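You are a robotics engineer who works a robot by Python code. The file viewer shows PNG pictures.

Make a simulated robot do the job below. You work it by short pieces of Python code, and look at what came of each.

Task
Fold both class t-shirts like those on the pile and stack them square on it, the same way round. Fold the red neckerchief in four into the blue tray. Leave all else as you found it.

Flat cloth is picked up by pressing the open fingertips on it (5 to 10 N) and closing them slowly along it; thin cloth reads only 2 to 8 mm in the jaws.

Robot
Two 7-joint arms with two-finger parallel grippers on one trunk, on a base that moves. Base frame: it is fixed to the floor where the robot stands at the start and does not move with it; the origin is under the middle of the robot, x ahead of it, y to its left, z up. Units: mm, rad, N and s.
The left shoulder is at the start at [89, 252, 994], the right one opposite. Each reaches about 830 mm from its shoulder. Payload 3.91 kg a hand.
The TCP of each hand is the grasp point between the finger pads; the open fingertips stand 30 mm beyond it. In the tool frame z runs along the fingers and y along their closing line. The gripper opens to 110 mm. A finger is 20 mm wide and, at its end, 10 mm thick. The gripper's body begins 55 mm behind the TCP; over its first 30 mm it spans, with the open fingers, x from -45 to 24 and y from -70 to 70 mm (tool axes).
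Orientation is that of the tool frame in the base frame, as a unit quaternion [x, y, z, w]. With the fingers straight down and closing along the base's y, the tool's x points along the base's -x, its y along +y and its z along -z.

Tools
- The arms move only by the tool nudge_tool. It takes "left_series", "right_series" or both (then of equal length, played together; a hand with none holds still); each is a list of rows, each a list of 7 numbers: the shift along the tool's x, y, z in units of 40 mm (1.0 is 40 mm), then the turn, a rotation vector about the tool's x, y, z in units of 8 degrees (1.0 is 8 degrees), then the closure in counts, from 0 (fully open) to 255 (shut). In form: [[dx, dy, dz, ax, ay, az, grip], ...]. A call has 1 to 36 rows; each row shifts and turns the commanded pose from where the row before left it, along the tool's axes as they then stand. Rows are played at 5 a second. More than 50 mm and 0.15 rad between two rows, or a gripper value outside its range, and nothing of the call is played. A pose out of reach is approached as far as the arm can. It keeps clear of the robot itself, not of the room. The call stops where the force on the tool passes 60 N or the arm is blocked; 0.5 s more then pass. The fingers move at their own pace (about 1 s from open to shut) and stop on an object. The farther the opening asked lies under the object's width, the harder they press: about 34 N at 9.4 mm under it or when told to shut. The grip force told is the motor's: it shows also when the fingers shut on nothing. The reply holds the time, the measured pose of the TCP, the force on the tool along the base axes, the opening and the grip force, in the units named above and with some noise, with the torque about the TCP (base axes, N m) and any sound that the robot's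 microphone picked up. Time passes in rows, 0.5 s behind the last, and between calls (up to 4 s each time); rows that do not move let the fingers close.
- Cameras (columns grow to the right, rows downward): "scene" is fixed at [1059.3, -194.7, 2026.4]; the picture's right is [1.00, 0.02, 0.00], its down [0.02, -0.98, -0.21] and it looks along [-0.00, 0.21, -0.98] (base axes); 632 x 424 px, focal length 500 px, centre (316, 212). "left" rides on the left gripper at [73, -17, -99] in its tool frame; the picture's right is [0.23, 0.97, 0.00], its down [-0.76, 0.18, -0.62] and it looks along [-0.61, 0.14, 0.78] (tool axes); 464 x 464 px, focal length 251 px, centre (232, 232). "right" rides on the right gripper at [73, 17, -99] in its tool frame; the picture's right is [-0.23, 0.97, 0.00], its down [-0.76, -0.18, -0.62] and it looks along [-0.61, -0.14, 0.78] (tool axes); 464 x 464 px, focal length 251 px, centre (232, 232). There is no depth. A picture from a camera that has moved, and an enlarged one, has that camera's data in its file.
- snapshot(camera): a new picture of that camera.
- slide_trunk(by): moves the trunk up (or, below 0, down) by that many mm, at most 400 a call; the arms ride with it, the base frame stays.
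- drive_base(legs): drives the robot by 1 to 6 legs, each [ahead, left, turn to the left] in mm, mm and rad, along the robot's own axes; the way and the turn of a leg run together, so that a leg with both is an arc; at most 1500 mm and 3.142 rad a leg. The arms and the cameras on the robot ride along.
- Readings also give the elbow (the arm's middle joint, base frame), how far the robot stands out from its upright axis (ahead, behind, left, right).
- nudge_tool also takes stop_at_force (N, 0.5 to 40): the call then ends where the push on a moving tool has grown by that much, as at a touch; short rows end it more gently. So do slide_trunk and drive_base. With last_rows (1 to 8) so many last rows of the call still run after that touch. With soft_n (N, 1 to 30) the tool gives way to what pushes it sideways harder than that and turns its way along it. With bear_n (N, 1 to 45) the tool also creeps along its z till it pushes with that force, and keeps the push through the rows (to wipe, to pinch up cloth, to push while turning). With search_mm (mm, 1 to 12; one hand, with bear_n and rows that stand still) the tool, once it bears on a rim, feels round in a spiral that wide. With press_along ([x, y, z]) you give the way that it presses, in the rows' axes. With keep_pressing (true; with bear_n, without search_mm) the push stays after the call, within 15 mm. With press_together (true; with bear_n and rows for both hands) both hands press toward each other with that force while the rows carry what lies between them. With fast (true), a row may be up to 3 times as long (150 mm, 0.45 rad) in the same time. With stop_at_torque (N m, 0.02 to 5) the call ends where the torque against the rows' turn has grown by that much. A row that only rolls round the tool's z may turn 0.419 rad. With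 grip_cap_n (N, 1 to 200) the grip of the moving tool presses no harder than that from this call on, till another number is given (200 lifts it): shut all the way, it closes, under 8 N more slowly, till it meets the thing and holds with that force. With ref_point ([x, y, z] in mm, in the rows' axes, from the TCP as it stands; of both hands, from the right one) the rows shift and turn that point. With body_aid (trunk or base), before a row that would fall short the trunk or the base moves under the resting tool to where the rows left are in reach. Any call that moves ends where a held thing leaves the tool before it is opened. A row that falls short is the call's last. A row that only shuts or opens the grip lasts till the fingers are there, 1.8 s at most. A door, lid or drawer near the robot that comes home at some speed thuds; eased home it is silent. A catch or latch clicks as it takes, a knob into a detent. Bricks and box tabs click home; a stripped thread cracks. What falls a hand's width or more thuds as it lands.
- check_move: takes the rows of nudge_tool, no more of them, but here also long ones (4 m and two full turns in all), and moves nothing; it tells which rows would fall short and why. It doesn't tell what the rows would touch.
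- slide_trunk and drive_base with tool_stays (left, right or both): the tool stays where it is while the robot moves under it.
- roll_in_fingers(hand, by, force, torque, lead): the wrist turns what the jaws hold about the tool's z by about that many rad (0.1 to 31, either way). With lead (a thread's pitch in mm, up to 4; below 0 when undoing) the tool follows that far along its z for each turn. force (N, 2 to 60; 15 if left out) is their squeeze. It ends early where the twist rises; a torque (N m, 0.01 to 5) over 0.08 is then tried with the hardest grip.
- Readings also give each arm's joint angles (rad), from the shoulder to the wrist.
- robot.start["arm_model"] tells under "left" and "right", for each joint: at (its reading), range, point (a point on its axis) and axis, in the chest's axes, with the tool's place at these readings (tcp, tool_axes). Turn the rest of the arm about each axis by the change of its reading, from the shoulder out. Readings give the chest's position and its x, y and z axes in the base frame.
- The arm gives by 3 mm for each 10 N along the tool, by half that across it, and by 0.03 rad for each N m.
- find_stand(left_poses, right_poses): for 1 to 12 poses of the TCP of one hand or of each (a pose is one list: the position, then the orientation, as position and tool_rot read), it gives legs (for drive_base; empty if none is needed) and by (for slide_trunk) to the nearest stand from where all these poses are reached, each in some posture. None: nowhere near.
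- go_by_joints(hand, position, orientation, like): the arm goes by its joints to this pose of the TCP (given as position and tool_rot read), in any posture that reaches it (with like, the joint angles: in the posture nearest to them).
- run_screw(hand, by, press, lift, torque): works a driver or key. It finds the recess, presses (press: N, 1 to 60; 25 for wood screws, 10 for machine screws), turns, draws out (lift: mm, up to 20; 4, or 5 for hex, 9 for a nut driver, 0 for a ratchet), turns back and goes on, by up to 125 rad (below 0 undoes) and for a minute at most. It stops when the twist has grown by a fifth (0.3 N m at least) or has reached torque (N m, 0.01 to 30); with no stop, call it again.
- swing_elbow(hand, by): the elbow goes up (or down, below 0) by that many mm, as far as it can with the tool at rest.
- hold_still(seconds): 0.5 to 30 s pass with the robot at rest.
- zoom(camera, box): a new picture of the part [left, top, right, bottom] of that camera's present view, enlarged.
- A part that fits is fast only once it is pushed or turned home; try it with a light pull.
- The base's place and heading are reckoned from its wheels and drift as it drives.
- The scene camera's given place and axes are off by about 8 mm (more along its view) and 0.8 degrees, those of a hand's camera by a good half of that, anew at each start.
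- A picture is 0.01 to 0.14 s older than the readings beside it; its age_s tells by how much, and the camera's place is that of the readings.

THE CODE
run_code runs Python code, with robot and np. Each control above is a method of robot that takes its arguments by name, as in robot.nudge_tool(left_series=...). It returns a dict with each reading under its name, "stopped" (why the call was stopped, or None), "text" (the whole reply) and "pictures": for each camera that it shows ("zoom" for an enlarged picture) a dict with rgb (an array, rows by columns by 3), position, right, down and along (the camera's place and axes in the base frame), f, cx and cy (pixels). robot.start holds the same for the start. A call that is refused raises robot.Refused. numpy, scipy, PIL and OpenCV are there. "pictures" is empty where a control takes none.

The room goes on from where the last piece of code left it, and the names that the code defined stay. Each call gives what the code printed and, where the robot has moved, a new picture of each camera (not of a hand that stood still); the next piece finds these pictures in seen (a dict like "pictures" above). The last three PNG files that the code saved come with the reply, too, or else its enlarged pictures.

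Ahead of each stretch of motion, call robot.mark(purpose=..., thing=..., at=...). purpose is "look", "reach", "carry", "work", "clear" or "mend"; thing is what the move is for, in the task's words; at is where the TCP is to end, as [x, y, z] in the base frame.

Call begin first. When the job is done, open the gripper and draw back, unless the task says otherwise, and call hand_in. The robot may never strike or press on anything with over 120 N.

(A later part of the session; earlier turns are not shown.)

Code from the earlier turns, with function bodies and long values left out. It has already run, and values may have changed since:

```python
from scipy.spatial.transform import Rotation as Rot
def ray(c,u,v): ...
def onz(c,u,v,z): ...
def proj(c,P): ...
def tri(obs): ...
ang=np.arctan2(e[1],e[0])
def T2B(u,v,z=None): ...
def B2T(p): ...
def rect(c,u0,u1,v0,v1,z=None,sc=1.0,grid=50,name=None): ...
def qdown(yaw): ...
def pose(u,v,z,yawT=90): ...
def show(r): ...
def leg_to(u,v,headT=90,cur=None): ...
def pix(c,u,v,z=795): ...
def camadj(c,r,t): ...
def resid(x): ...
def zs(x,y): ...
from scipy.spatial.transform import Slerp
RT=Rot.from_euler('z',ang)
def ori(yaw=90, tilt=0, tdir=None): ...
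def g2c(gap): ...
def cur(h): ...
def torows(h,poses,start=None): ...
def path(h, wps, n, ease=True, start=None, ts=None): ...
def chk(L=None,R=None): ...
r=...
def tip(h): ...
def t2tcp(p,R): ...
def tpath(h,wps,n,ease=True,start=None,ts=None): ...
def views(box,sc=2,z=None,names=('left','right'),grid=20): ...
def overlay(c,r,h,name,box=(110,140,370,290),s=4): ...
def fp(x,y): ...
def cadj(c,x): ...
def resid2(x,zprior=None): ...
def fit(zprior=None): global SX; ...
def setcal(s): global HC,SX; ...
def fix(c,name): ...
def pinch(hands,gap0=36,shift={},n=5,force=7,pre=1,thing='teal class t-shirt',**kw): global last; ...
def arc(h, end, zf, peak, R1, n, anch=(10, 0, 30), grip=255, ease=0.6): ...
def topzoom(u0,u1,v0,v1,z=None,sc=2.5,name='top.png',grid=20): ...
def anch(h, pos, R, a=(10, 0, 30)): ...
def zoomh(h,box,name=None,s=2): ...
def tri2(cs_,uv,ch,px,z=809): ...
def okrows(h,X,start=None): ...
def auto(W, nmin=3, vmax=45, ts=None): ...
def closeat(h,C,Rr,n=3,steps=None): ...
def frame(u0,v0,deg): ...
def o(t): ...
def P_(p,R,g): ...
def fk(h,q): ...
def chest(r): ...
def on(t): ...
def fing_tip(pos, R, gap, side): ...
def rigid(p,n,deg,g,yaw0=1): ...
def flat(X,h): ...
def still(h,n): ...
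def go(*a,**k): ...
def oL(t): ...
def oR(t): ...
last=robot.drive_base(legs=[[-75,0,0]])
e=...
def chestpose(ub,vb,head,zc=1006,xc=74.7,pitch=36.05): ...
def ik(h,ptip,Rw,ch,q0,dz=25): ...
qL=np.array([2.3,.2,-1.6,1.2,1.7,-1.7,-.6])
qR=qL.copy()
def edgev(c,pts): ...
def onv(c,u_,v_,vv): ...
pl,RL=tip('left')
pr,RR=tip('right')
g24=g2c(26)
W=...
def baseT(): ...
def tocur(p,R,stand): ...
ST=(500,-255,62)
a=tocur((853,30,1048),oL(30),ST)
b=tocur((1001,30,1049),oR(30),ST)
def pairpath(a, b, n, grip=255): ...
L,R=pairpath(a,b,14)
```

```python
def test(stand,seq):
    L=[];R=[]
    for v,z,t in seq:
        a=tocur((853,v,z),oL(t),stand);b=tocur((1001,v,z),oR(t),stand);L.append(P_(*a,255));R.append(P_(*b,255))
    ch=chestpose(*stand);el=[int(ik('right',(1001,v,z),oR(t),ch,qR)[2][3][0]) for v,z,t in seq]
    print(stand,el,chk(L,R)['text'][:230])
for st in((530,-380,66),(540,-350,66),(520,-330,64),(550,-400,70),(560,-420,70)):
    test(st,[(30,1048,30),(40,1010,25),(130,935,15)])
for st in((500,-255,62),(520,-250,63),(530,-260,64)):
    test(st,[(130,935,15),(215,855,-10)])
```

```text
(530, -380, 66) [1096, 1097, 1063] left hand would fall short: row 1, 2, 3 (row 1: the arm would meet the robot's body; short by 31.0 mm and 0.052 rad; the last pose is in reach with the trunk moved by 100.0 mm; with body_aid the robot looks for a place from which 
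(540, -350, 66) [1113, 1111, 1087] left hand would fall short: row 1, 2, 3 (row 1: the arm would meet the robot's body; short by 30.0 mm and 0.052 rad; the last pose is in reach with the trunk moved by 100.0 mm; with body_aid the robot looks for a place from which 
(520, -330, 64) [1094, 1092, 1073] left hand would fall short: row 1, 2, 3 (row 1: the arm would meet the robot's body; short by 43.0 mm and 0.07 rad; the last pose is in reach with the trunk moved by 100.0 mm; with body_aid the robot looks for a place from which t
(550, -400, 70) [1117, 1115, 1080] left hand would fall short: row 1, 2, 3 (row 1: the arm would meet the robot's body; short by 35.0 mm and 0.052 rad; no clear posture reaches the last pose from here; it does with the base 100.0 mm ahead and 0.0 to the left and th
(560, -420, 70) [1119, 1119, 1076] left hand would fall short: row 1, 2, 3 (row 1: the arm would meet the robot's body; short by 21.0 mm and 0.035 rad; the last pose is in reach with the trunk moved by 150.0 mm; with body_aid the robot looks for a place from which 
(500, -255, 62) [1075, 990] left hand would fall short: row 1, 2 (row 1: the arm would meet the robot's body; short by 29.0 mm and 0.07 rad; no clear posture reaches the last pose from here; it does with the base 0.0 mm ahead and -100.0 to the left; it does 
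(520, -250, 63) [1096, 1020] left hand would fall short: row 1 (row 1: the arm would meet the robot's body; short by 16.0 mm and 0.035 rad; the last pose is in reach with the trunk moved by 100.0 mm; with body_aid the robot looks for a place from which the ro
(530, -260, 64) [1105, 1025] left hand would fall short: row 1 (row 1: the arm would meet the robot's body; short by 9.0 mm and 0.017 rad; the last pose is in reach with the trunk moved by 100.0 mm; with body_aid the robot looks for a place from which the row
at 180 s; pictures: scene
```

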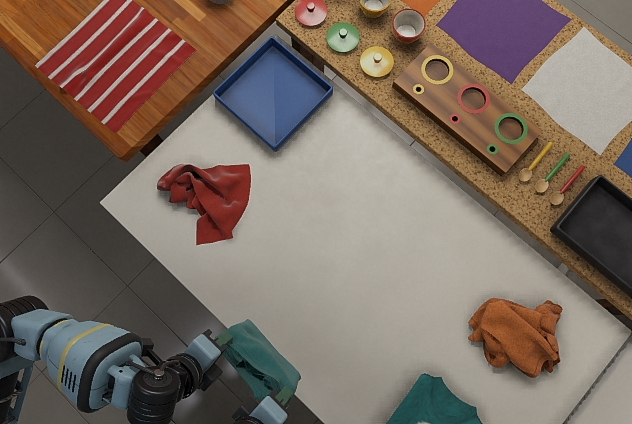

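```python
robot.mark(purpose='carry',thing='teal class t-shirt',at=[float(x) for x in last['right_position']])
last=robot.slide_trunk(by=180,tool_stays='both');show(last);print(last['text'])
def chestrel():
    b=baseT();c=B2T(last['chest position']);x=Rot.from_euler('z',-b[2],degrees=True).apply(c-[b[0],b[1],0])
    return dict(zc=x[2],xc=x[0],pitch=np.degrees(np.arcsin(-last['chest axes'][0][2])))
print(chestrel(),tip('left')[0],tip('right')[0])
```

```text
stopped: None t 184.3 base [536.2, -706.4, 0.833] chest [558.0, -681.6, 1181.8]
  left T [ 470.9    4.6 1064.9] F [0.8, 1.0, -0.4] gap 7.1 grip 12.9 elbow [ 189. -213. 1253.]
  right T [ 618.8    6.6 1065.9] F [-0.1, 0.2, 0.4] gap 8.5 grip 8.6 elbow [ 898. -218. 1261.]
time: 184.3
left_position: [863.1, -223.3, 1064.9]
left_tool_rot: [0.342, 0.903, 0.243, 0.091]
left_ft_force: [0.8, 1.0, -0.4]
left_torque: [-0.1, 0.02, 0.0]
left_finger_gap: 7.1
left_grasp_force: 12.9
left_joint angles: [2.239, 0.424, -1.752, 1.705, 1.29, -1.333, -0.223]
left_elbow: [508.0, -198.9, 1252.8]
right_position: [974.9, -320.1, 1065.9]
right_tool_rot: [0.903, -0.344, 0.091, -0.239]
right_ft_force: [-0.1, 0.2, 0.4]
right_torque: [-0.01, 0.02, 0.0]
right_finger_gap: 8.5
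right_grasp_force: 8.6
right_joint angles: [2.265, 0.374, -1.784, 1.658, 1.333, -1.297, -0.241]
right_elbow: [1034.1, -673.0, 1261.0]
trunk travel left (down, up): [-434.0, 81.0]
robot x, y, heading: [536.2, -706.4, 0.833]
stands out: [610.0, 280.0, 430.0, 410.0]
chest position: [558.0, -681.6, 1181.8]
chest axes: [[0.6192, 0.6817, -0.3897], [-0.7402, 0.6724, 0.0], [0.262, 0.2885, 0.9209]]
{'zc': np.float64(1181.8), 'xc': np.float64(33.014791056692566), 'pitch': np.float64(22.935833815927435)} [ 470.8033891    19.58947873 1038.94100018] [ 618.78439085   21.41417069 1039.82747013]
at 185 s; pictures: scene
```

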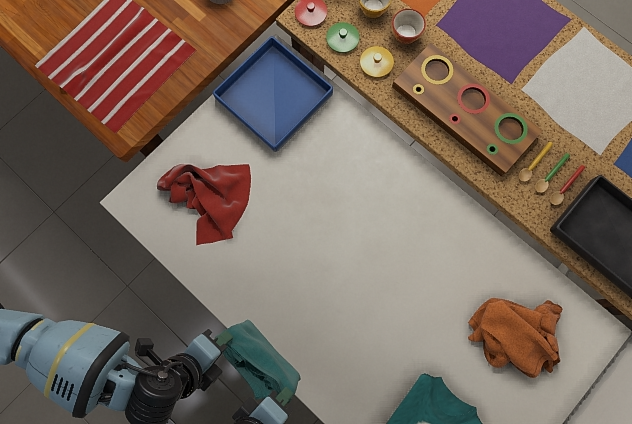

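```python
def test(stand,seq):
    L=[];R=[]
    for v,z,t in seq:
        a=tocur((853,v,z),oL(t),stand);b=tocur((1001,v,z),oR(t),stand);L.append(P_(*a,255));R.append(P_(*b,255))
    ch=chestpose(*stand,**chestrel());rs=[ik('right',(1001,v,z),oR(t),ch,qR)[2] for v,z,t in seq];ls=[ik('left',(853,v,z),oL(t),ch,qL)[2] for v,z,t in seq]
    print(stand,[int(p[3][0]) for p in rs],[int(np.linalg.norm(p[5]-p[1])) for p in ls+rs],chk(L,R)['text'][:200])
for st in((500,-230,62),(520,-230,63),(520,-250,62),(540,-230,65),(510,-220,60),(540,-230,60),(540,-210,58)):
    test(st,[(35,1048,20),(40,1010,15),(130,935,5),(215,855,-10)])
```

```text
(500, -230, 62) [1072, 1076, 1060, 954] [548, 555, 579, 641, 374, 385, 486, 620] left hand would fall short: row 1, 2, 3, 4 (row 1: the arm would meet the robot's body; short by 70.0 mm and 0.105 rad; no clear posture reaches the last pose from here; it does with the base 100.0 mm
(520, -230, 63) [1093, 1098, 1081, 984] [541, 538, 564, 632, 357, 368, 471, 607] left hand would fall short: row 1, 2, 3 (row 1: the arm would meet the robot's body; short by 59.0 mm and 0.087 rad; the last pose is in reach with the trunk moved by -300.0 mm; with body_aid the robo
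(520, -250, 62) [1094, 1096, 1071, 943] [539, 538, 567, 638, 375, 388, 493, 630] left hand would fall short: row 1, 2 (row 1: the arm would meet the robot's body; short by 44.0 mm and 0.07 rad; the last pose is in reach with the trunk moved by -300.0 mm; with body_aid the robot lo
(540, -230, 65) [1115, 1120, 1104, 1016] [527, 525, 552, 624, 336, 348, 453, 591] left hand would fall short: row 1, 2 (row 1: the arm would meet the robot's body; short by 59.0 mm and 0.087 rad; the last pose is in reach with the trunk moved by -300.0 mm; with body_aid the robot l
(510, -220, 60) [1079, 1084, 1068, 965] [541, 538, 559, 623, 368, 379, 481, 615] left hand would fall short: row 1, 2 (row 1: the arm would meet the robot's body; short by 58.0 mm and 0.087 rad; the last pose is in reach with the trunk moved by -300.0 mm; with body_aid the robot l
(540, -230, 60) [1111, 1114, 1091, 984] [512, 509, 533, 603, 356, 369, 475, 613] left hand would fall short: row 1 (row 1: the arm would meet the robot's body; short by 11.0 mm and 0.017 rad; the last pose is in reach with the trunk moved by 50.0 mm; with body_aid the robot looks 
(540, -210, 58) [1107, 1111, 1093, 996] [506, 502, 520, 584, 349, 361, 466, 604] left hand would fall short: row 1 (row 1: the arm would meet the robot's body; short by 28.0 mm and 0.052 rad; the last pose is in reach with the trunk moved by 50.0 mm; with body_aid the robot looks
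at 187 s; pictures: scene
```

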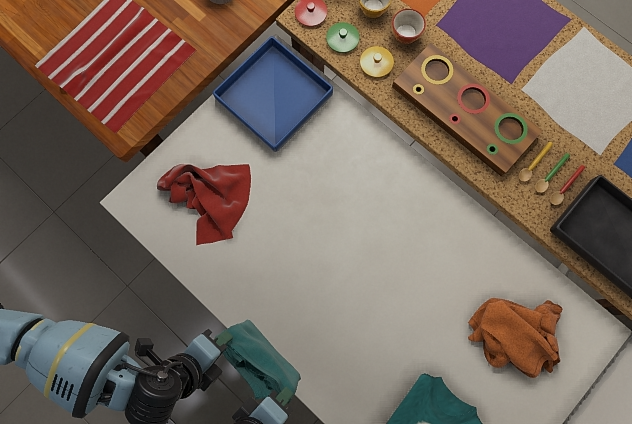

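```python
def test(stand,seq,dz=-140):
    L=[];R=[]
    for v,z,t in seq:
        a=tocur((853,v,z),oL(t),stand);b=tocur((1001,v,z),oR(t),stand);L.append(P_(*a,255));R.append(P_(*b,255))
    ch=chestpose(*stand,**chestrel());rs=[ik('right',(1001,v,z),oR(t),ch,qR,dz=dz) for v,z,t in seq];ls=[ik('left',(853,v,z),oL(t),ch,qL)[2] for v,z,t in seq]
    print(stand,[int(p[2][3][0]) for p in rs],[round(float(p[0][5]),2) for p in rs],[int(np.linalg.norm(p[5]-p[1])) for p in ls+[r[2] for r in rs]],chk(L,R)['text'][:120])
for st in((560,-230,58),(570,-220,56),(580,-210,54),(560,-210,54),(590,-240,60),(550,-225,56)):
    test(st,[(35,1040,25),(40,1010,20),(130,935,5),(215,855,-8)])
```

```text
(560, -230, 58) [1115, 1110, 1056, 937] [-1.79, -1.83, -1.97, -1.95] [483, 481, 507, 573, 336, 350, 475, 608] every row is in reach
(570, -220, 56) [1122, 1116, 1063, 958] [-1.79, -1.83, -1.97, -1.93] [468, 465, 486, 551, 330, 345, 471, 604] every row is in reach
(580, -210, 54) [1128, 1123, 1069, 961] [-1.8, -1.83, -1.97, -1.95] [452, 448, 465, 529, 325, 340, 466, 600] every row is in reach
(560, -210, 54) [1109, 1104, 1052, 938] [-1.78, -1.82, -1.97, -1.94] [472, 468, 485, 546, 337, 351, 475, 607] every row is in reach
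(590, -240, 60) [1146, 1140, 1083, 964] [-1.82, -1.84, -1.97, -1.97] [460, 458, 490, 563, 318, 334, 463, 599] every row is in reach
(550, -225, 56) [1102, 1097, 1042, 933] [-1.78, -1.82, -1.97, -1.9] [487, 485, 507, 571, 346, 360, 484, 615] every row is in reach
at 187 s; pictures: scene
```

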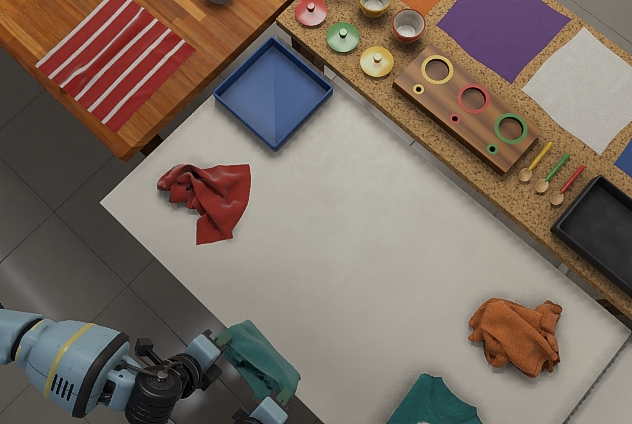

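```python
c=fix(robot.snapshot(camera='left')['pictures']['left'],'left')
rect(c,900,1500,-500,200,z=0,sc=1.3,grid=50,name='a.png')
for st in((530,-205,52),(520,-195,50),(530,-215,55),(510,-190,50),(500,-185,48),(520,-205,54)):
    test(st,[(35,1040,20),(40,1010,15),(130,935,5),(215,855,-5)],dz=25)
```

```text
(530, -205, 52) [1088, 1090, 1067, 974] [-1.26, -1.31, -1.37, -1.39] [496, 492, 504, 556, 375, 389, 493, 612] every row is in reach
(520, -195, 50) [1073, 1076, 1054, 960] [-1.26, -1.31, -1.37, -1.39] [500, 495, 504, 552, 383, 397, 498, 615] every row is in reach
(530, -215, 55) [1093, 1096, 1073, 983] [-1.27, -1.31, -1.37, -1.4] [505, 502, 519, 573, 370, 384, 488, 607] every row is in reach
(510, -190, 50) [1063, 1066, 1047, 955] [-1.26, -1.3, -1.37, -1.39] [510, 506, 513, 559, 386, 399, 499, 615] every row is in reach
(500, -185, 48) [1048, 1052, 1032, 932] [-1.25, -1.3, -1.36, -1.39] [514, 509, 514, 557, 398, 411, 509, 624] every row is in reach
(520, -205, 54) [1081, 1084, 1064, 977] [-1.26, -1.31, -1.37, -1.4] [512, 508, 522, 573, 373, 387, 489, 607] left hand would fall short: row 1 (row 1: the arm would meet the robot's body; short by 18.0 mm and 0.035 rad; the last
at 187 s; pictures: scene, a.png
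```

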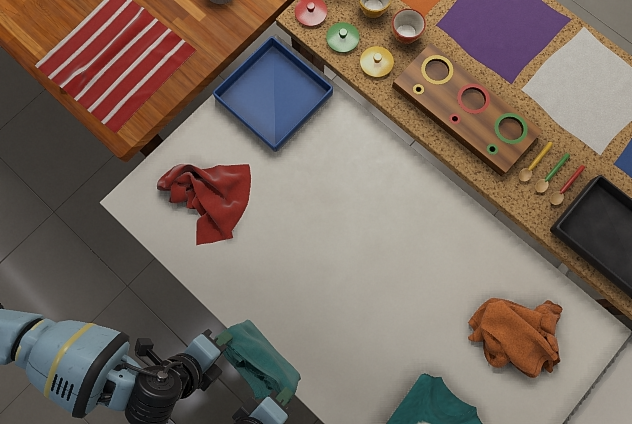

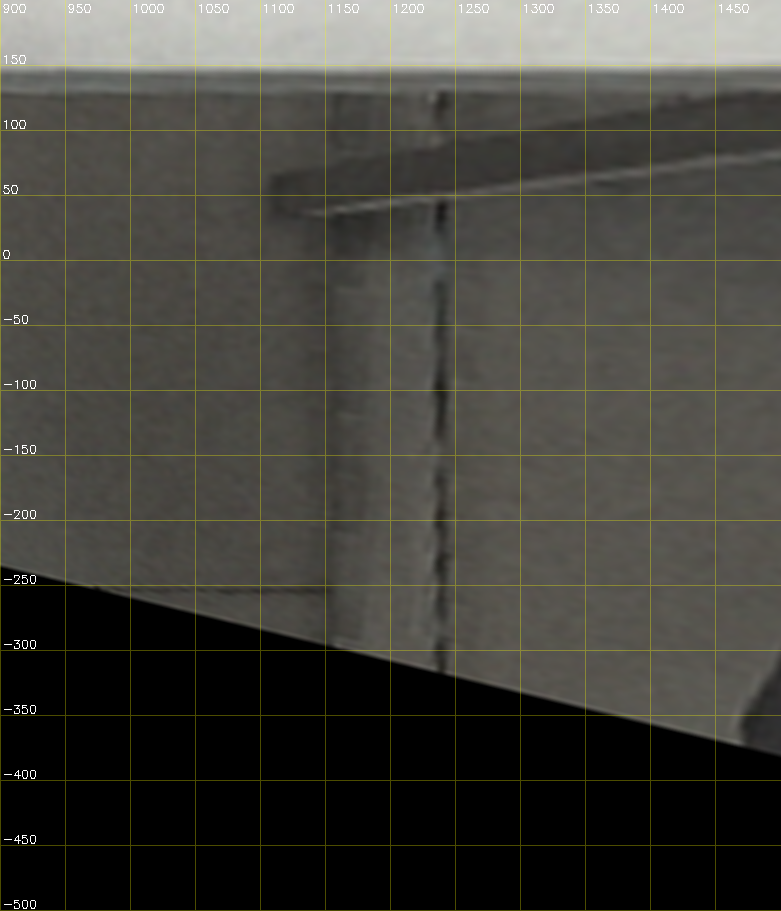

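```python
ST=(515,-195,50)
a=tocur((853,30,1045),oL(20),ST);b=tocur((1001,30,1046),oR(20),ST);print(a[0],b[0])
L,R=pairpath(a,b,14)
go(L,R,'carry','teal class t-shirt');print(last['stands out'])
e=B2T(last['right_elbow']);bb=baseT();r=Rot.from_euler('z',ST[2]-bb[2],degrees=True);et=r.apply(e-[bb[0],bb[1],0])+[ST[0],ST[1],0];print('elbow there',et)
```

```text
[ 666.29051235 -185.25262353 1045.        ] [ 780.65854928  -91.3167298  1046.        ]
stopped: None t 190.2 base [536.2, -706.4, 0.833] chest [558.0, -681.9, 1181.1]
  left T [ 672.  -194.9 1073.5] F [0.3, 0.8, -0.2] gap 7.1 grip 12.5 elbow [ 407. -214. 1251.]
  right T [ 787.6  -99.8 1075. ] F [0.0, 0.4, 0.3] gap 8.5 grip 8.6 elbow [1072. -340. 1235.]
  >> ["left joints allow a turn about the tool's z of: [3.84, -0.175]", "right joints allow a turn about the tool's z of: [4.189, -1.745]"]
   left tip [ 665.5 -187.  1045.3] joints [2.217, -0.237, -1.543, 1.518, 1.583, -1.822, 0.852]
   right tip [ 781.1  -91.7 1046.8] joints [2.313, 1.028, -1.728, 2.049, 1.676, -1.279, -1.246]
[520.0, 280.0, 320.0, 590.0]
elbow there [1068.25786003 -346.88044743 1234.9       ]
at 191 s; pictures: scene, right, left
```

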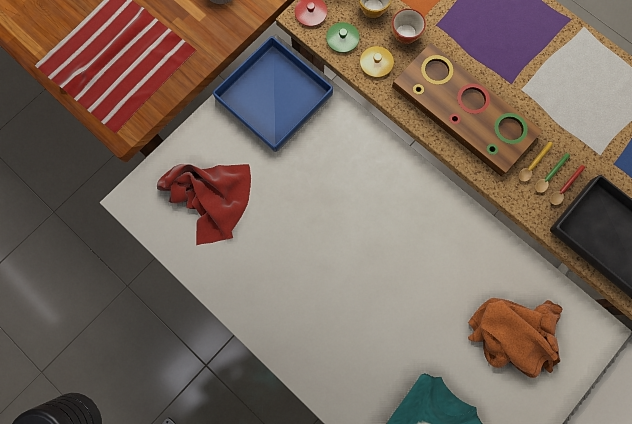

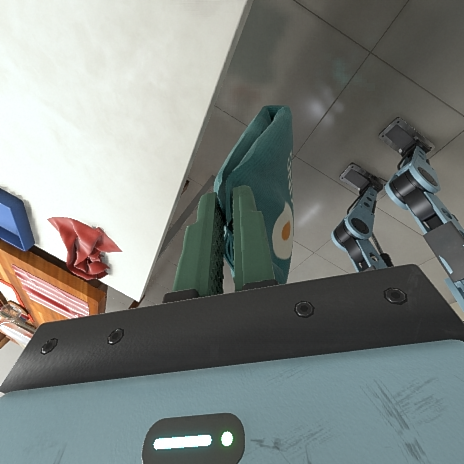

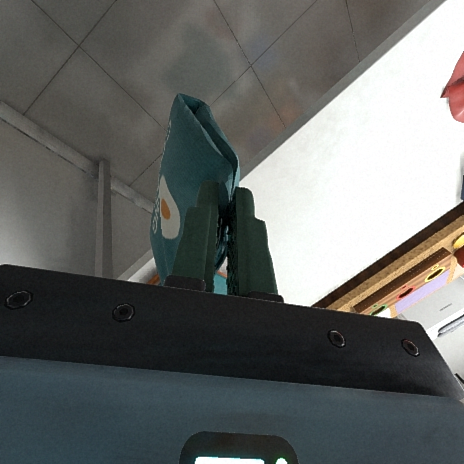

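```python
lg=leg_to(*ST);print(lg)
robot.mark(purpose='carry',thing='teal class t-shirt',at=[float(x) for x in T2B(1001,20,1074)])
last=robot.drive_base(legs=[lg]);show(last);print(last['text'].split('\n')[-1],baseT(),tip('left')[0],tip('right')[0])
views({'left':(780,1100,-20,300),'right':(780,1100,-20,300)},sc=2.6,z=834,grid=20)
```

```text
[350.58035705599775, 165.47790090977003, -0.687622806860417]
stopped: None t 194.3 base [761.4, -407.5, 0.142] chest [797.1, -402.8, 1180.8]
  left T [ 856.7   15.4 1073.3] F [0.8, 0.3, -0.3] gap 7.1 grip 12.6 elbow [ 638.  169. 1250.]
  right T [1005.8   15.9 1074.8] F [-0.1, -0.3, 0.2] gap 8.4 grip 8.3 elbow [1073. -350. 1235.]
chest axes: [[0.9102, 0.1352, -0.3915], [-0.1469, 0.9891, -0.0001], [0.3873, 0.0576, 0.9202]] (np.float64(517.4041949512373), np.float64(-200.65643813029712), np.float64(49.80650108650136)) [ 856.67458834   25.67771143 1045.11632111] [1005.87436769   26.12609426 1046.61150108]
at 196 s; pictures: scene, right, left, left_r.png, right_r.png
```

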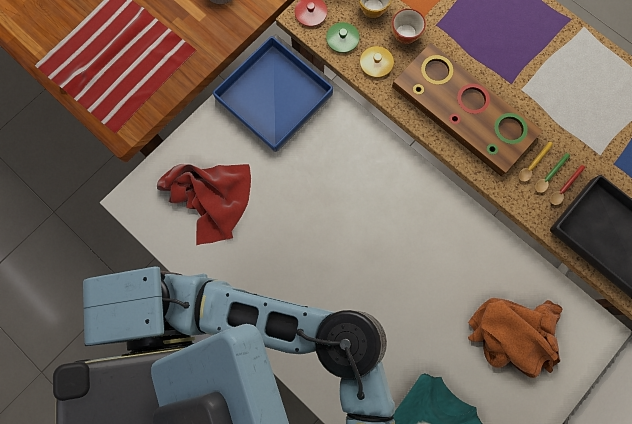

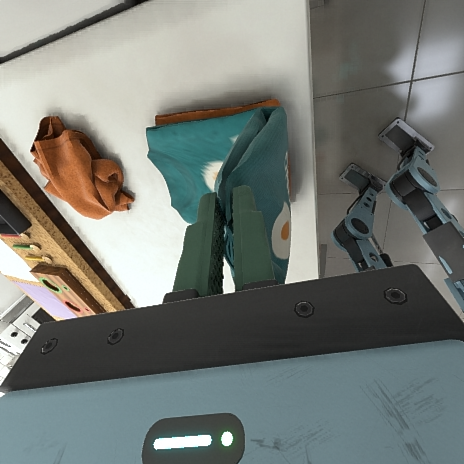

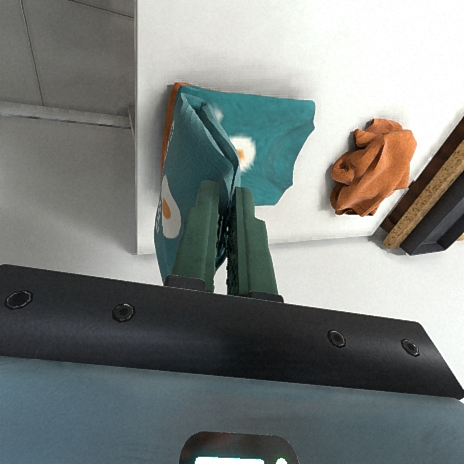

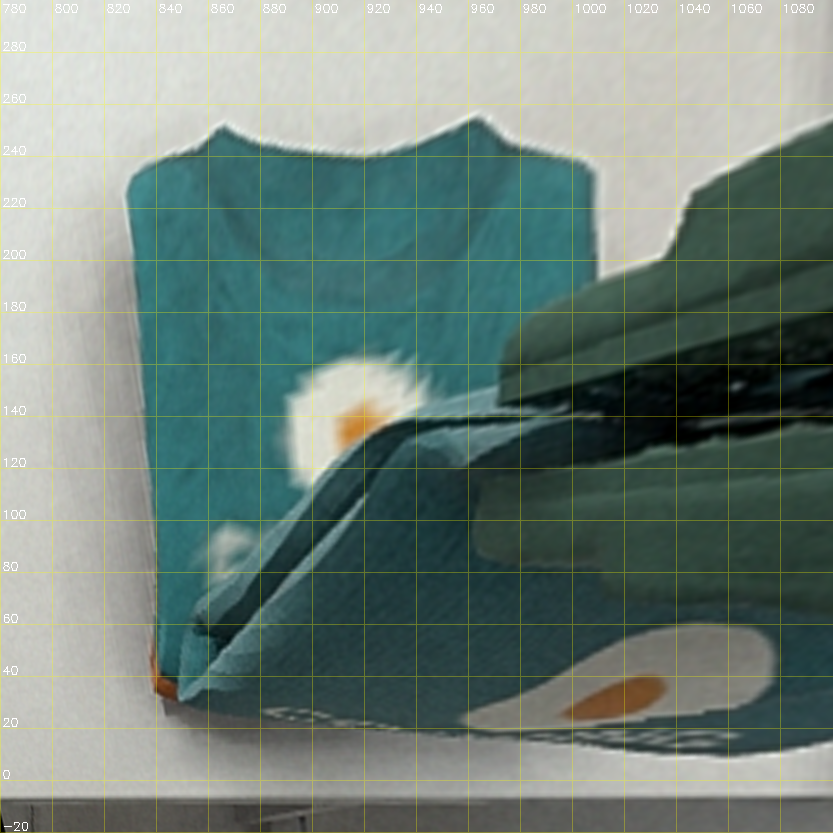

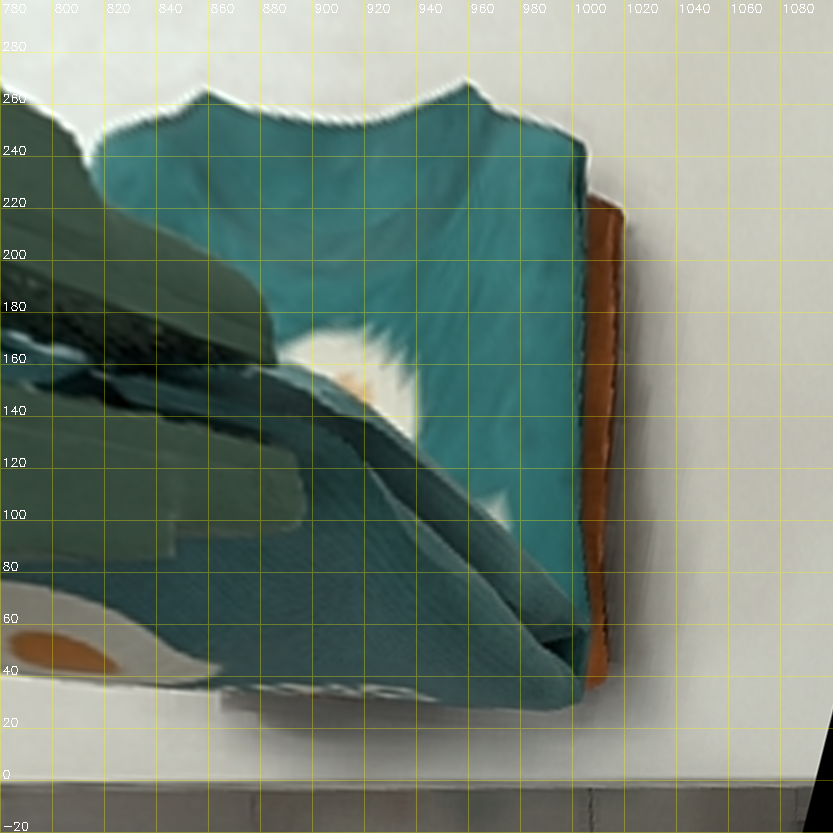

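```python
def pairw(seq,half=74.5):
    return {'left':[((u-half,v-half*np.sin(np.radians(y)),z),ori(y,t,90),255) for u,v,z,t,y in seq],'right':[((u+half,v+half*np.sin(np.radians(y)),z+1),ori(180+y,t,90),255) for u,v,z,t,y in seq]}
L,R=auto(pairw([(927,34,1018,16,1),(925,70,992,10,1),(922,130,942,3,1)]),nmin=14)
go(L,R,'carry','teal class t-shirt')
views({'left':(780,1100,-20,300),'right':(780,1100,-20,300)},sc=2.6,z=840,grid=20)
```

```text
stopped: None t 199.0 base [761.6, -407.4, 0.142] chest [795.9, -403.1, 1183.8]
  left T [847.2 127.2 972.6] F [0.0, 0.1, 0.3] gap 7.1 grip 11.8 elbow [ 574.  257. 1181.]
  right T [996.3 129.2 973.4] F [0.2, -0.4, 0.8] gap 8.4 grip 8.5 elbow [1047. -182. 1208.]
  >> ["left joints allow a turn about the tool's z of: [3.491, -2.443]", "right joints allow a turn about the tool's z of: [4.363, -1.571]"]
   left tip [847.2 128.9 942.6] joints [1.988, 0.087, -1.637, 1.536, 1.546, -1.539, 0.597]
   right tip [996.3 130.7 943.4] joints [2.094, 0.527, -1.801, 1.51, 1.677, -1.363, -1.318]
at 199 s; pictures: scene, right, left, left_r.png, right_r.png
```

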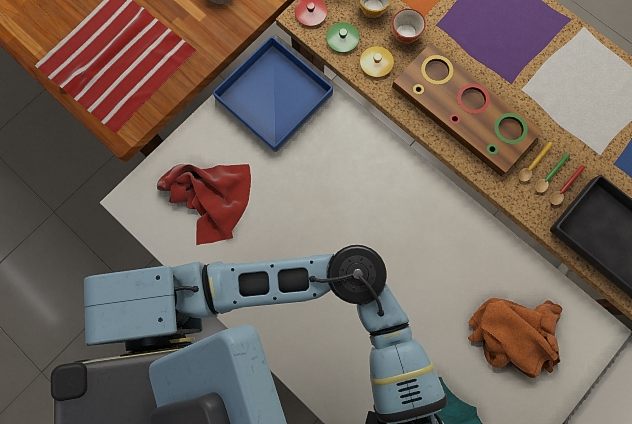

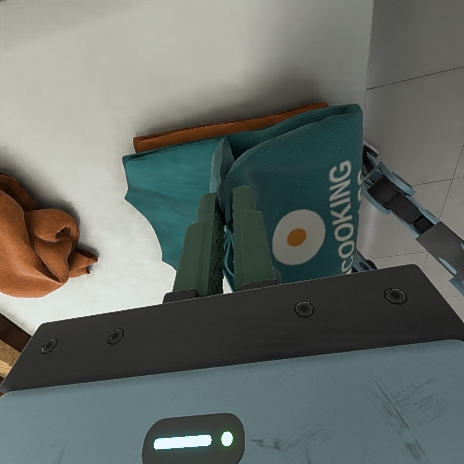

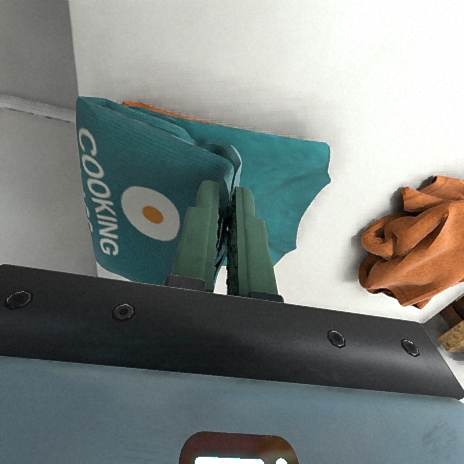

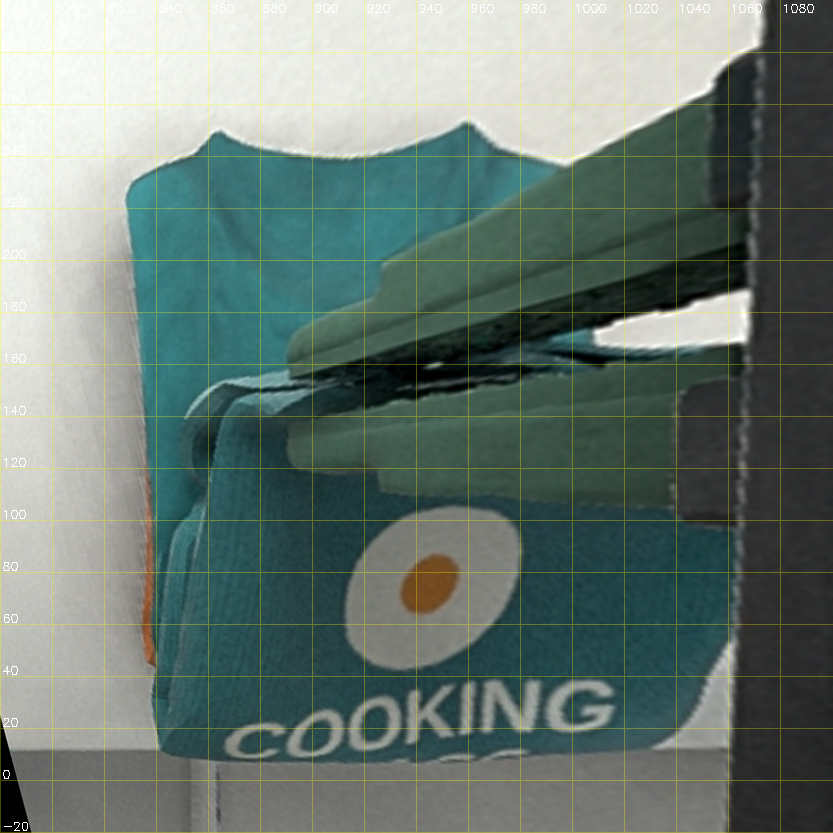

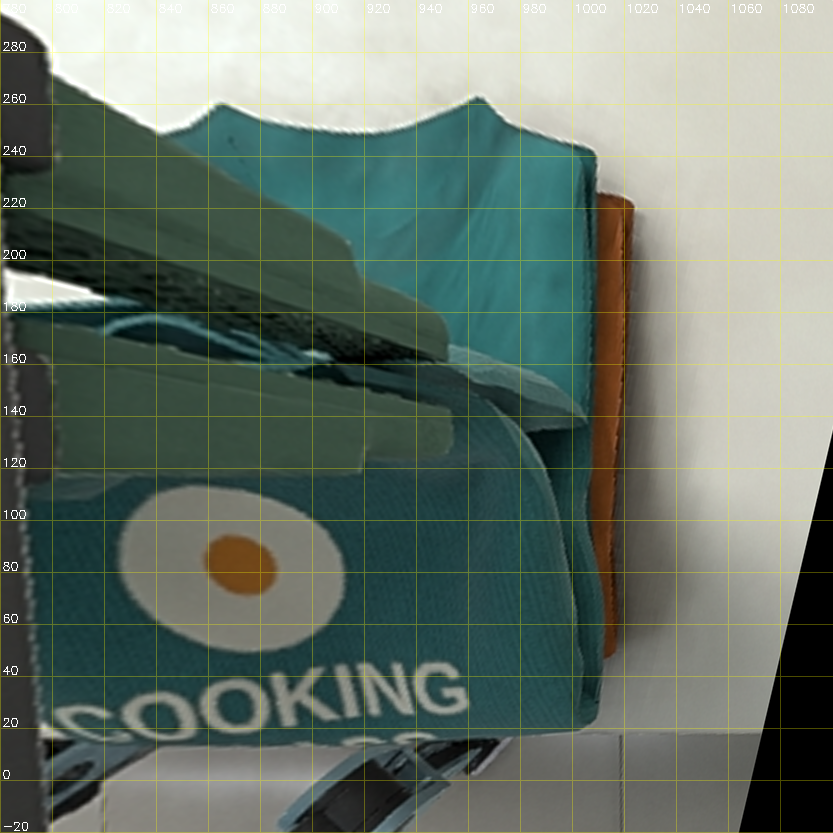

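```python
L,R=auto(pairw([(920,172,915,-3,1.5),(918.5,201,866,-8,1.5)]),nmin=10)
go(L,R,'carry','teal class t-shirt')
views({'left':(780,1100,-20,300),'right':(780,1100,-20,300)},sc=2.6,z=845,grid=20)
```

```text
stopped: None t 201.7 base [761.6, -407.4, 0.142] chest [796.5, -402.8, 1181.0]
  left T [844.5 203.  895.3] F [-0.6, 0.2, 1.5] gap 7.1 grip 12.4 elbow [ 541.  278. 1119.]
  right T [992.7 207.  897.3] F [-0.1, 0.0, 0.7] gap 8.4 grip 8.4 elbow [ 961.  -67. 1149.]
  >> ["left joints allow a turn about the tool's z of: [3.142, -2.793]", "right joints allow a turn about the tool's z of: [4.712, -1.396]"]
   left tip [844.6 198.7 865.6] joints [1.813, 0.201, -1.607, 1.316, 1.576, -1.428, 0.253]
   right tip [992.8 202.9 867.6] joints [1.925, 0.094, -1.836, 0.798, 1.726, -1.482, -1.6]
at 204 s; pictures: scene, right, left, left_r.png, right_r.png
```

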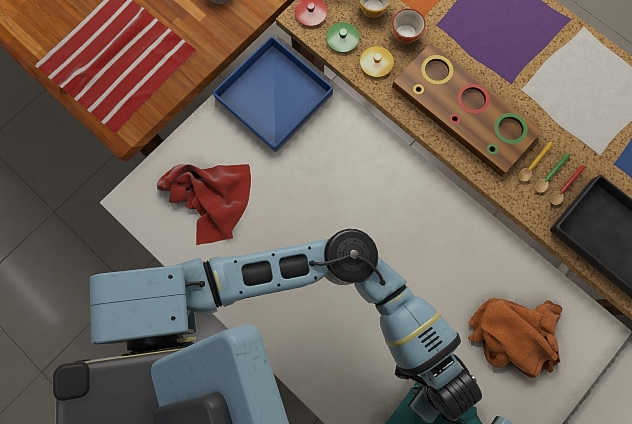

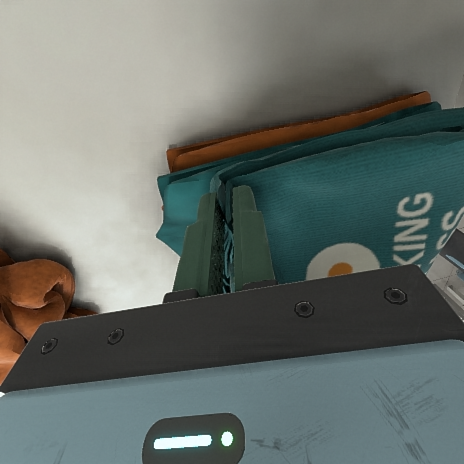

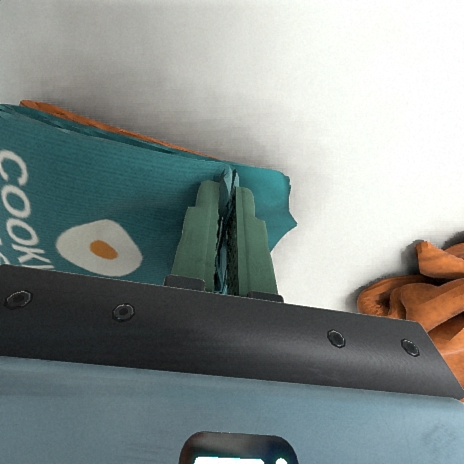

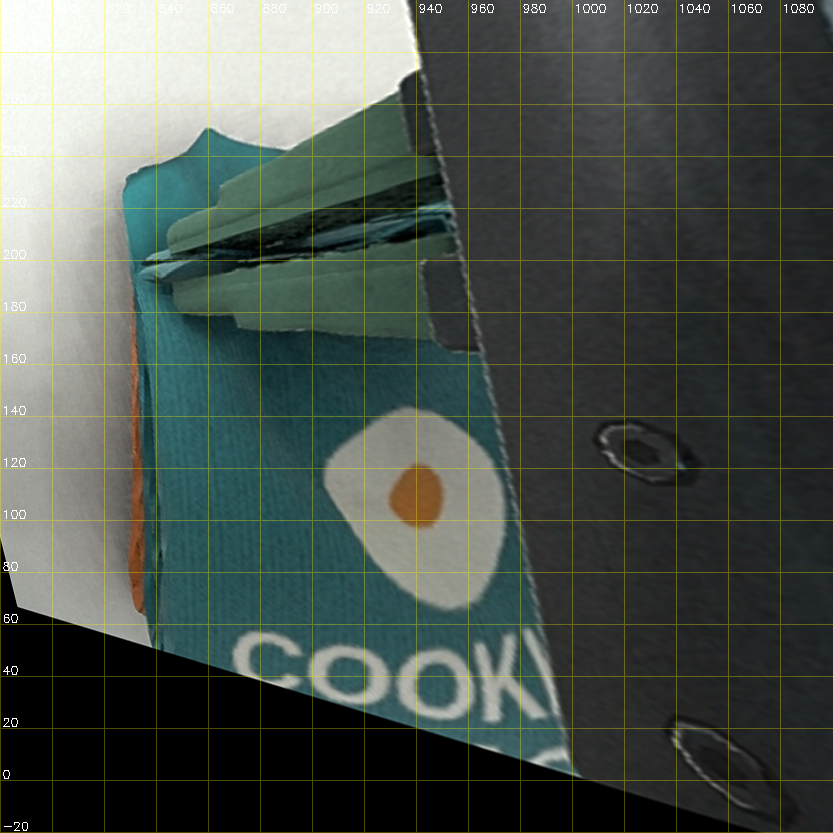

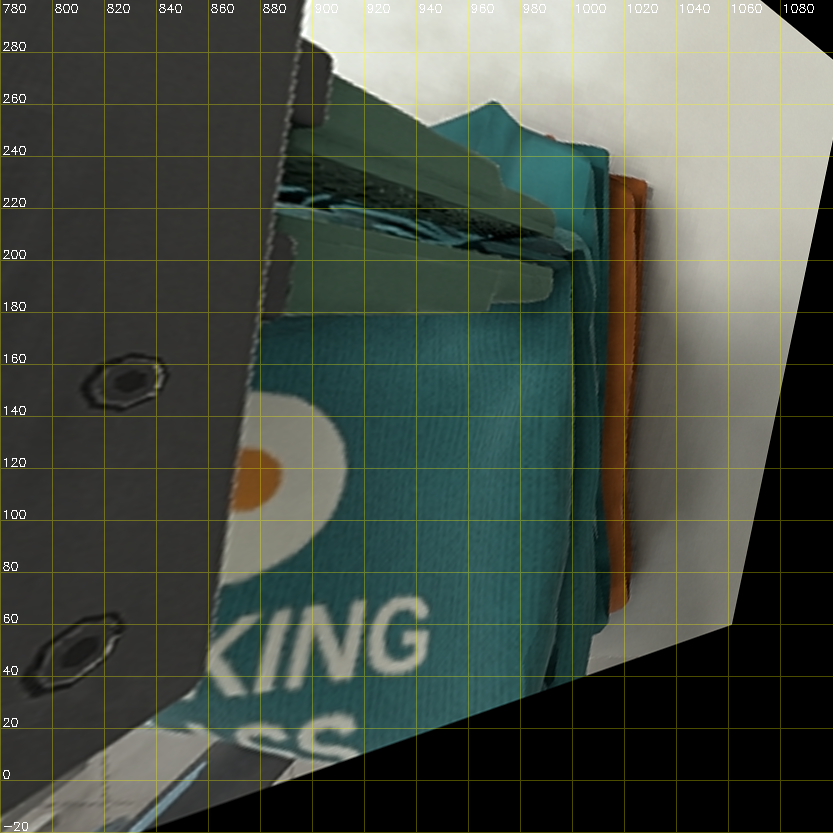

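```python
cl=fix(seen['left'],'left');cr=fix(seen['right'],'right')
def tri3(a,b,z=845):
    X,e=tri([(cl,*proj(cl,T2B(*a,z))),(cr,*proj(cr,T2B(*b,z)))]);return np.round(B2T(X),1),e
print('yolk',tri3((940,109.5),(876,115)));print('K top',tri3((975,57),(872,59)))
for z in (830,860):
    print(z,'pile near R',np.round(B2T(onz(cr,439,103,z))),'crease',np.round(B2T(onz(cr,437,254,z))),np.round(B2T(onz(cr,463,228,z))),np.round(B2T(onz(cr,428,268,z))))
print(np.round(B2T(onz(cr,429,96,812))),np.round(B2T(onz(cl,21,103,812))))
zr=zoomh('right',(264,70,464,270),'b.png')
```

```text
yolk (array([908.7, 127.8, 871.4]), [1.7, 1.7])
K top (array([921.9,  94.1, 883.2]), [0.1, 0.1])
830 pile near R [1006.   45.  830.] crease [844.  -0. 830.] [874. -18. 830.] [823.   4. 830.]
860 pile near R [1018.   72.  860.] crease [885.  35. 860.] [909.  21. 860.] [867.  39. 860.]
[1006.   38.  812.] [848.  35. 812.]
at 208 s; pictures: b.png
```

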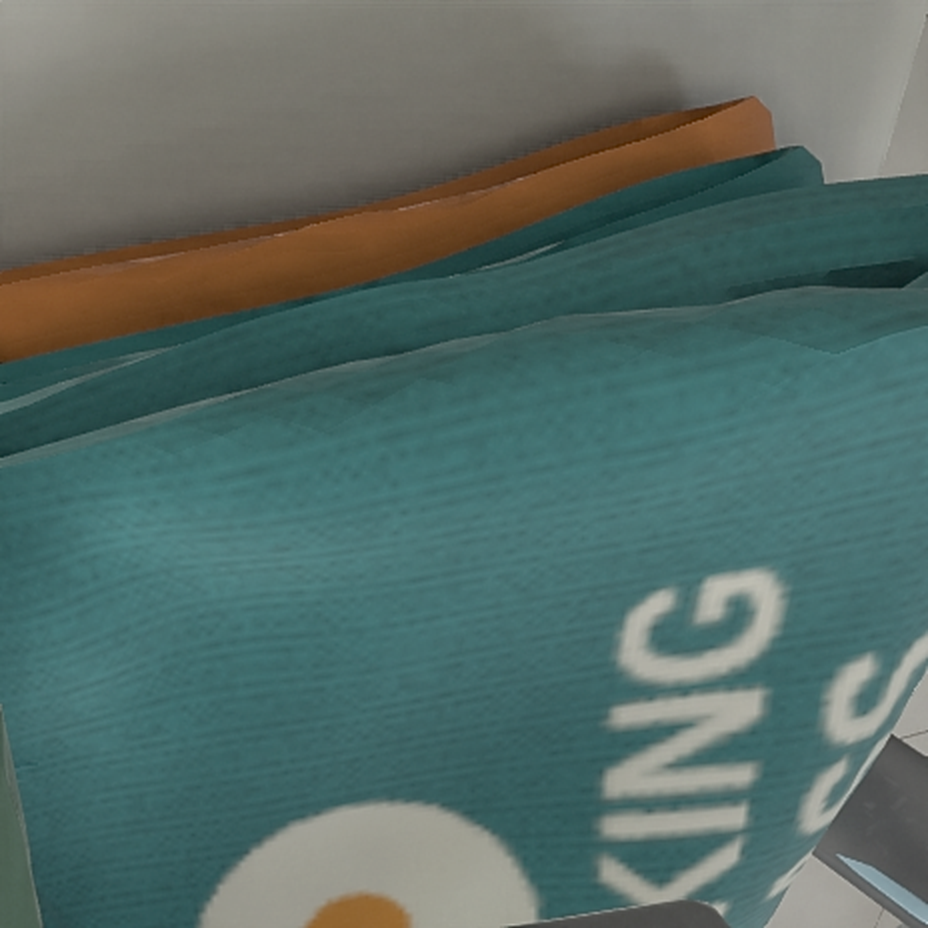

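```python
pl,RL=tip('left');pr,RR=tip('right');g26=g2c(28)
steps=[((1,4,-1),255),((3,9,-3),255),((4,12,-4),255),((4,13,-4),g26),((4,17,-4),g26),((4,27,-3),g26),((4,39,-1),g26),((4,49,4),g26)]
def lean(R,k): return RT*Rot.from_euler('x',k,degrees=True)*RT.inv()*R
L=[];R=[]
for i,(d,g) in enumerate(steps):
    k=max(0,i-3)*3.0
    L.append(P_(pl+d,lean(RL,k),g));R.append(P_(pr+d,lean(RR,k),g))
for d,k in(((4,54,22),14),((2,52,55),14),((0,40,85),12),((-2,25,100),10)):
    L.append(P_(pl+d,lean(RL,k),g26));R.append(P_(pr+d,lean(RR,k),g26))
go(L,R,'clear','teal class t-shirt')
views({'left':(780,1100,-20,300),'right':(780,1100,-20,300)},sc=2.6,z=858,grid=20)
```

```text
stopped: None t 211.0 base [761.6, -407.4, 0.142] chest [797.0, -403.0, 1180.1]
  left T [842.5 222.  995.3] F [0.1, 0.6, 0.3] gap 28.3 grip 0.0 elbow [ 540.  283. 1187.]
  right T [991.7 227.1 997.2] F [0.2, 0.2, 0.5] gap 28.6 grip 0.1 elbow [ 982.  -88. 1208.]
  >> ["left joints allow a turn about the tool's z of: [3.316, -2.618]", "right joints allow a turn about the tool's z of: [4.712, -1.396]"]
   left tip [842.5 223.  965.3] joints [2.021, 0.213, -1.599, 1.403, 1.585, -1.569, 0.337]
   right tip [991.7 228.2 967.2] joints [2.101, 0.182, -1.791, 0.963, 1.785, -1.447, -1.532]
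at 211 s; pictures: scene, right, left, left_r.png, right_r.png
```

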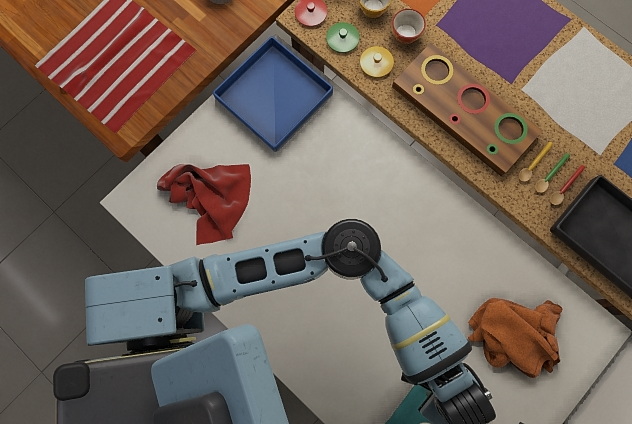

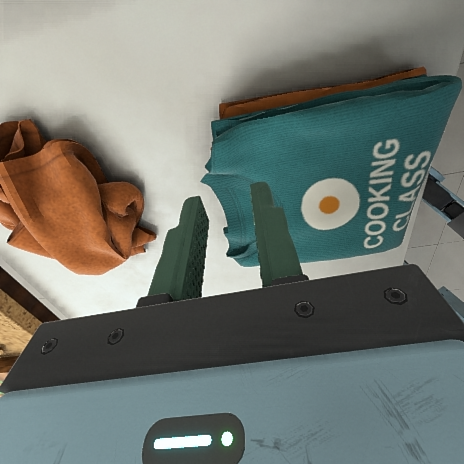

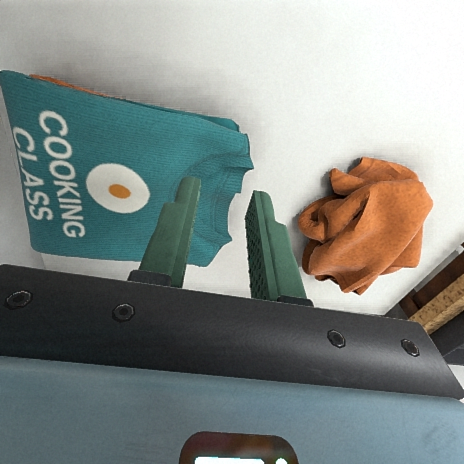

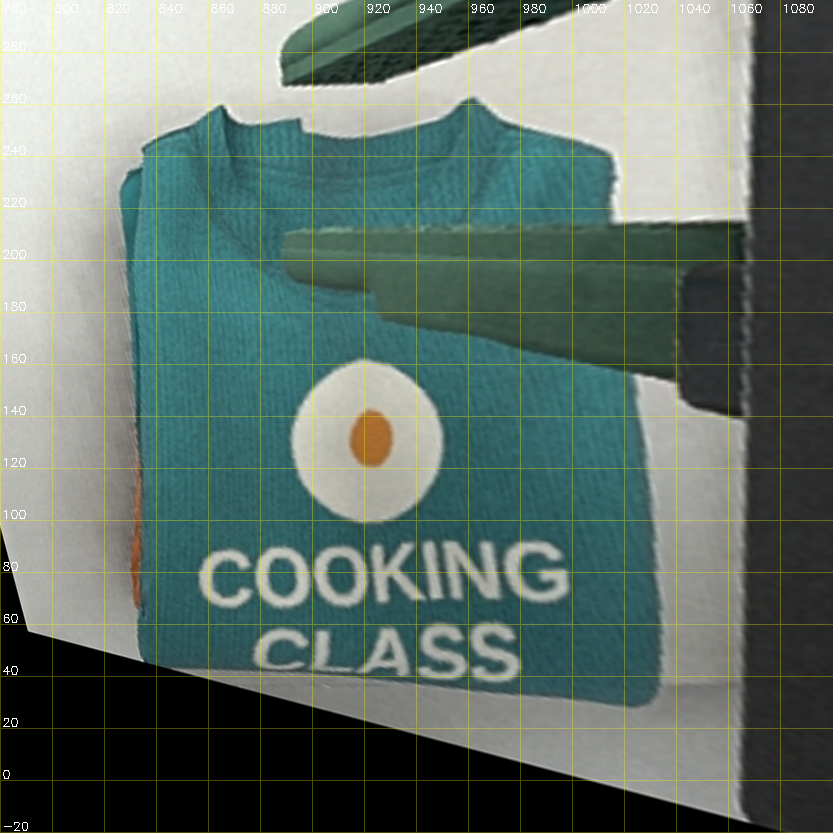

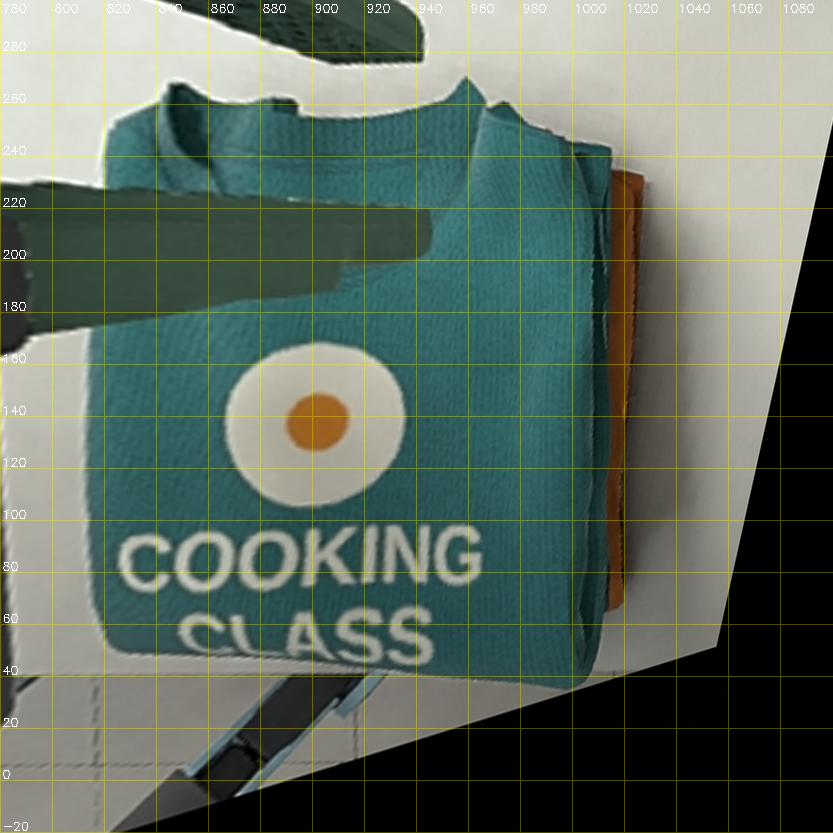

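```python
PILE1=dict(seen)
zl=zoomh('left',(285,145,445,305),'a.png');zr=zoomh('right',(0,110,170,280),'b.png')
cz=topzoom(800,1080,320,600,z=835,sc=3.6,grid=20)
```

```text
at 211 s; pictures: a.png, b.png, top.png
```

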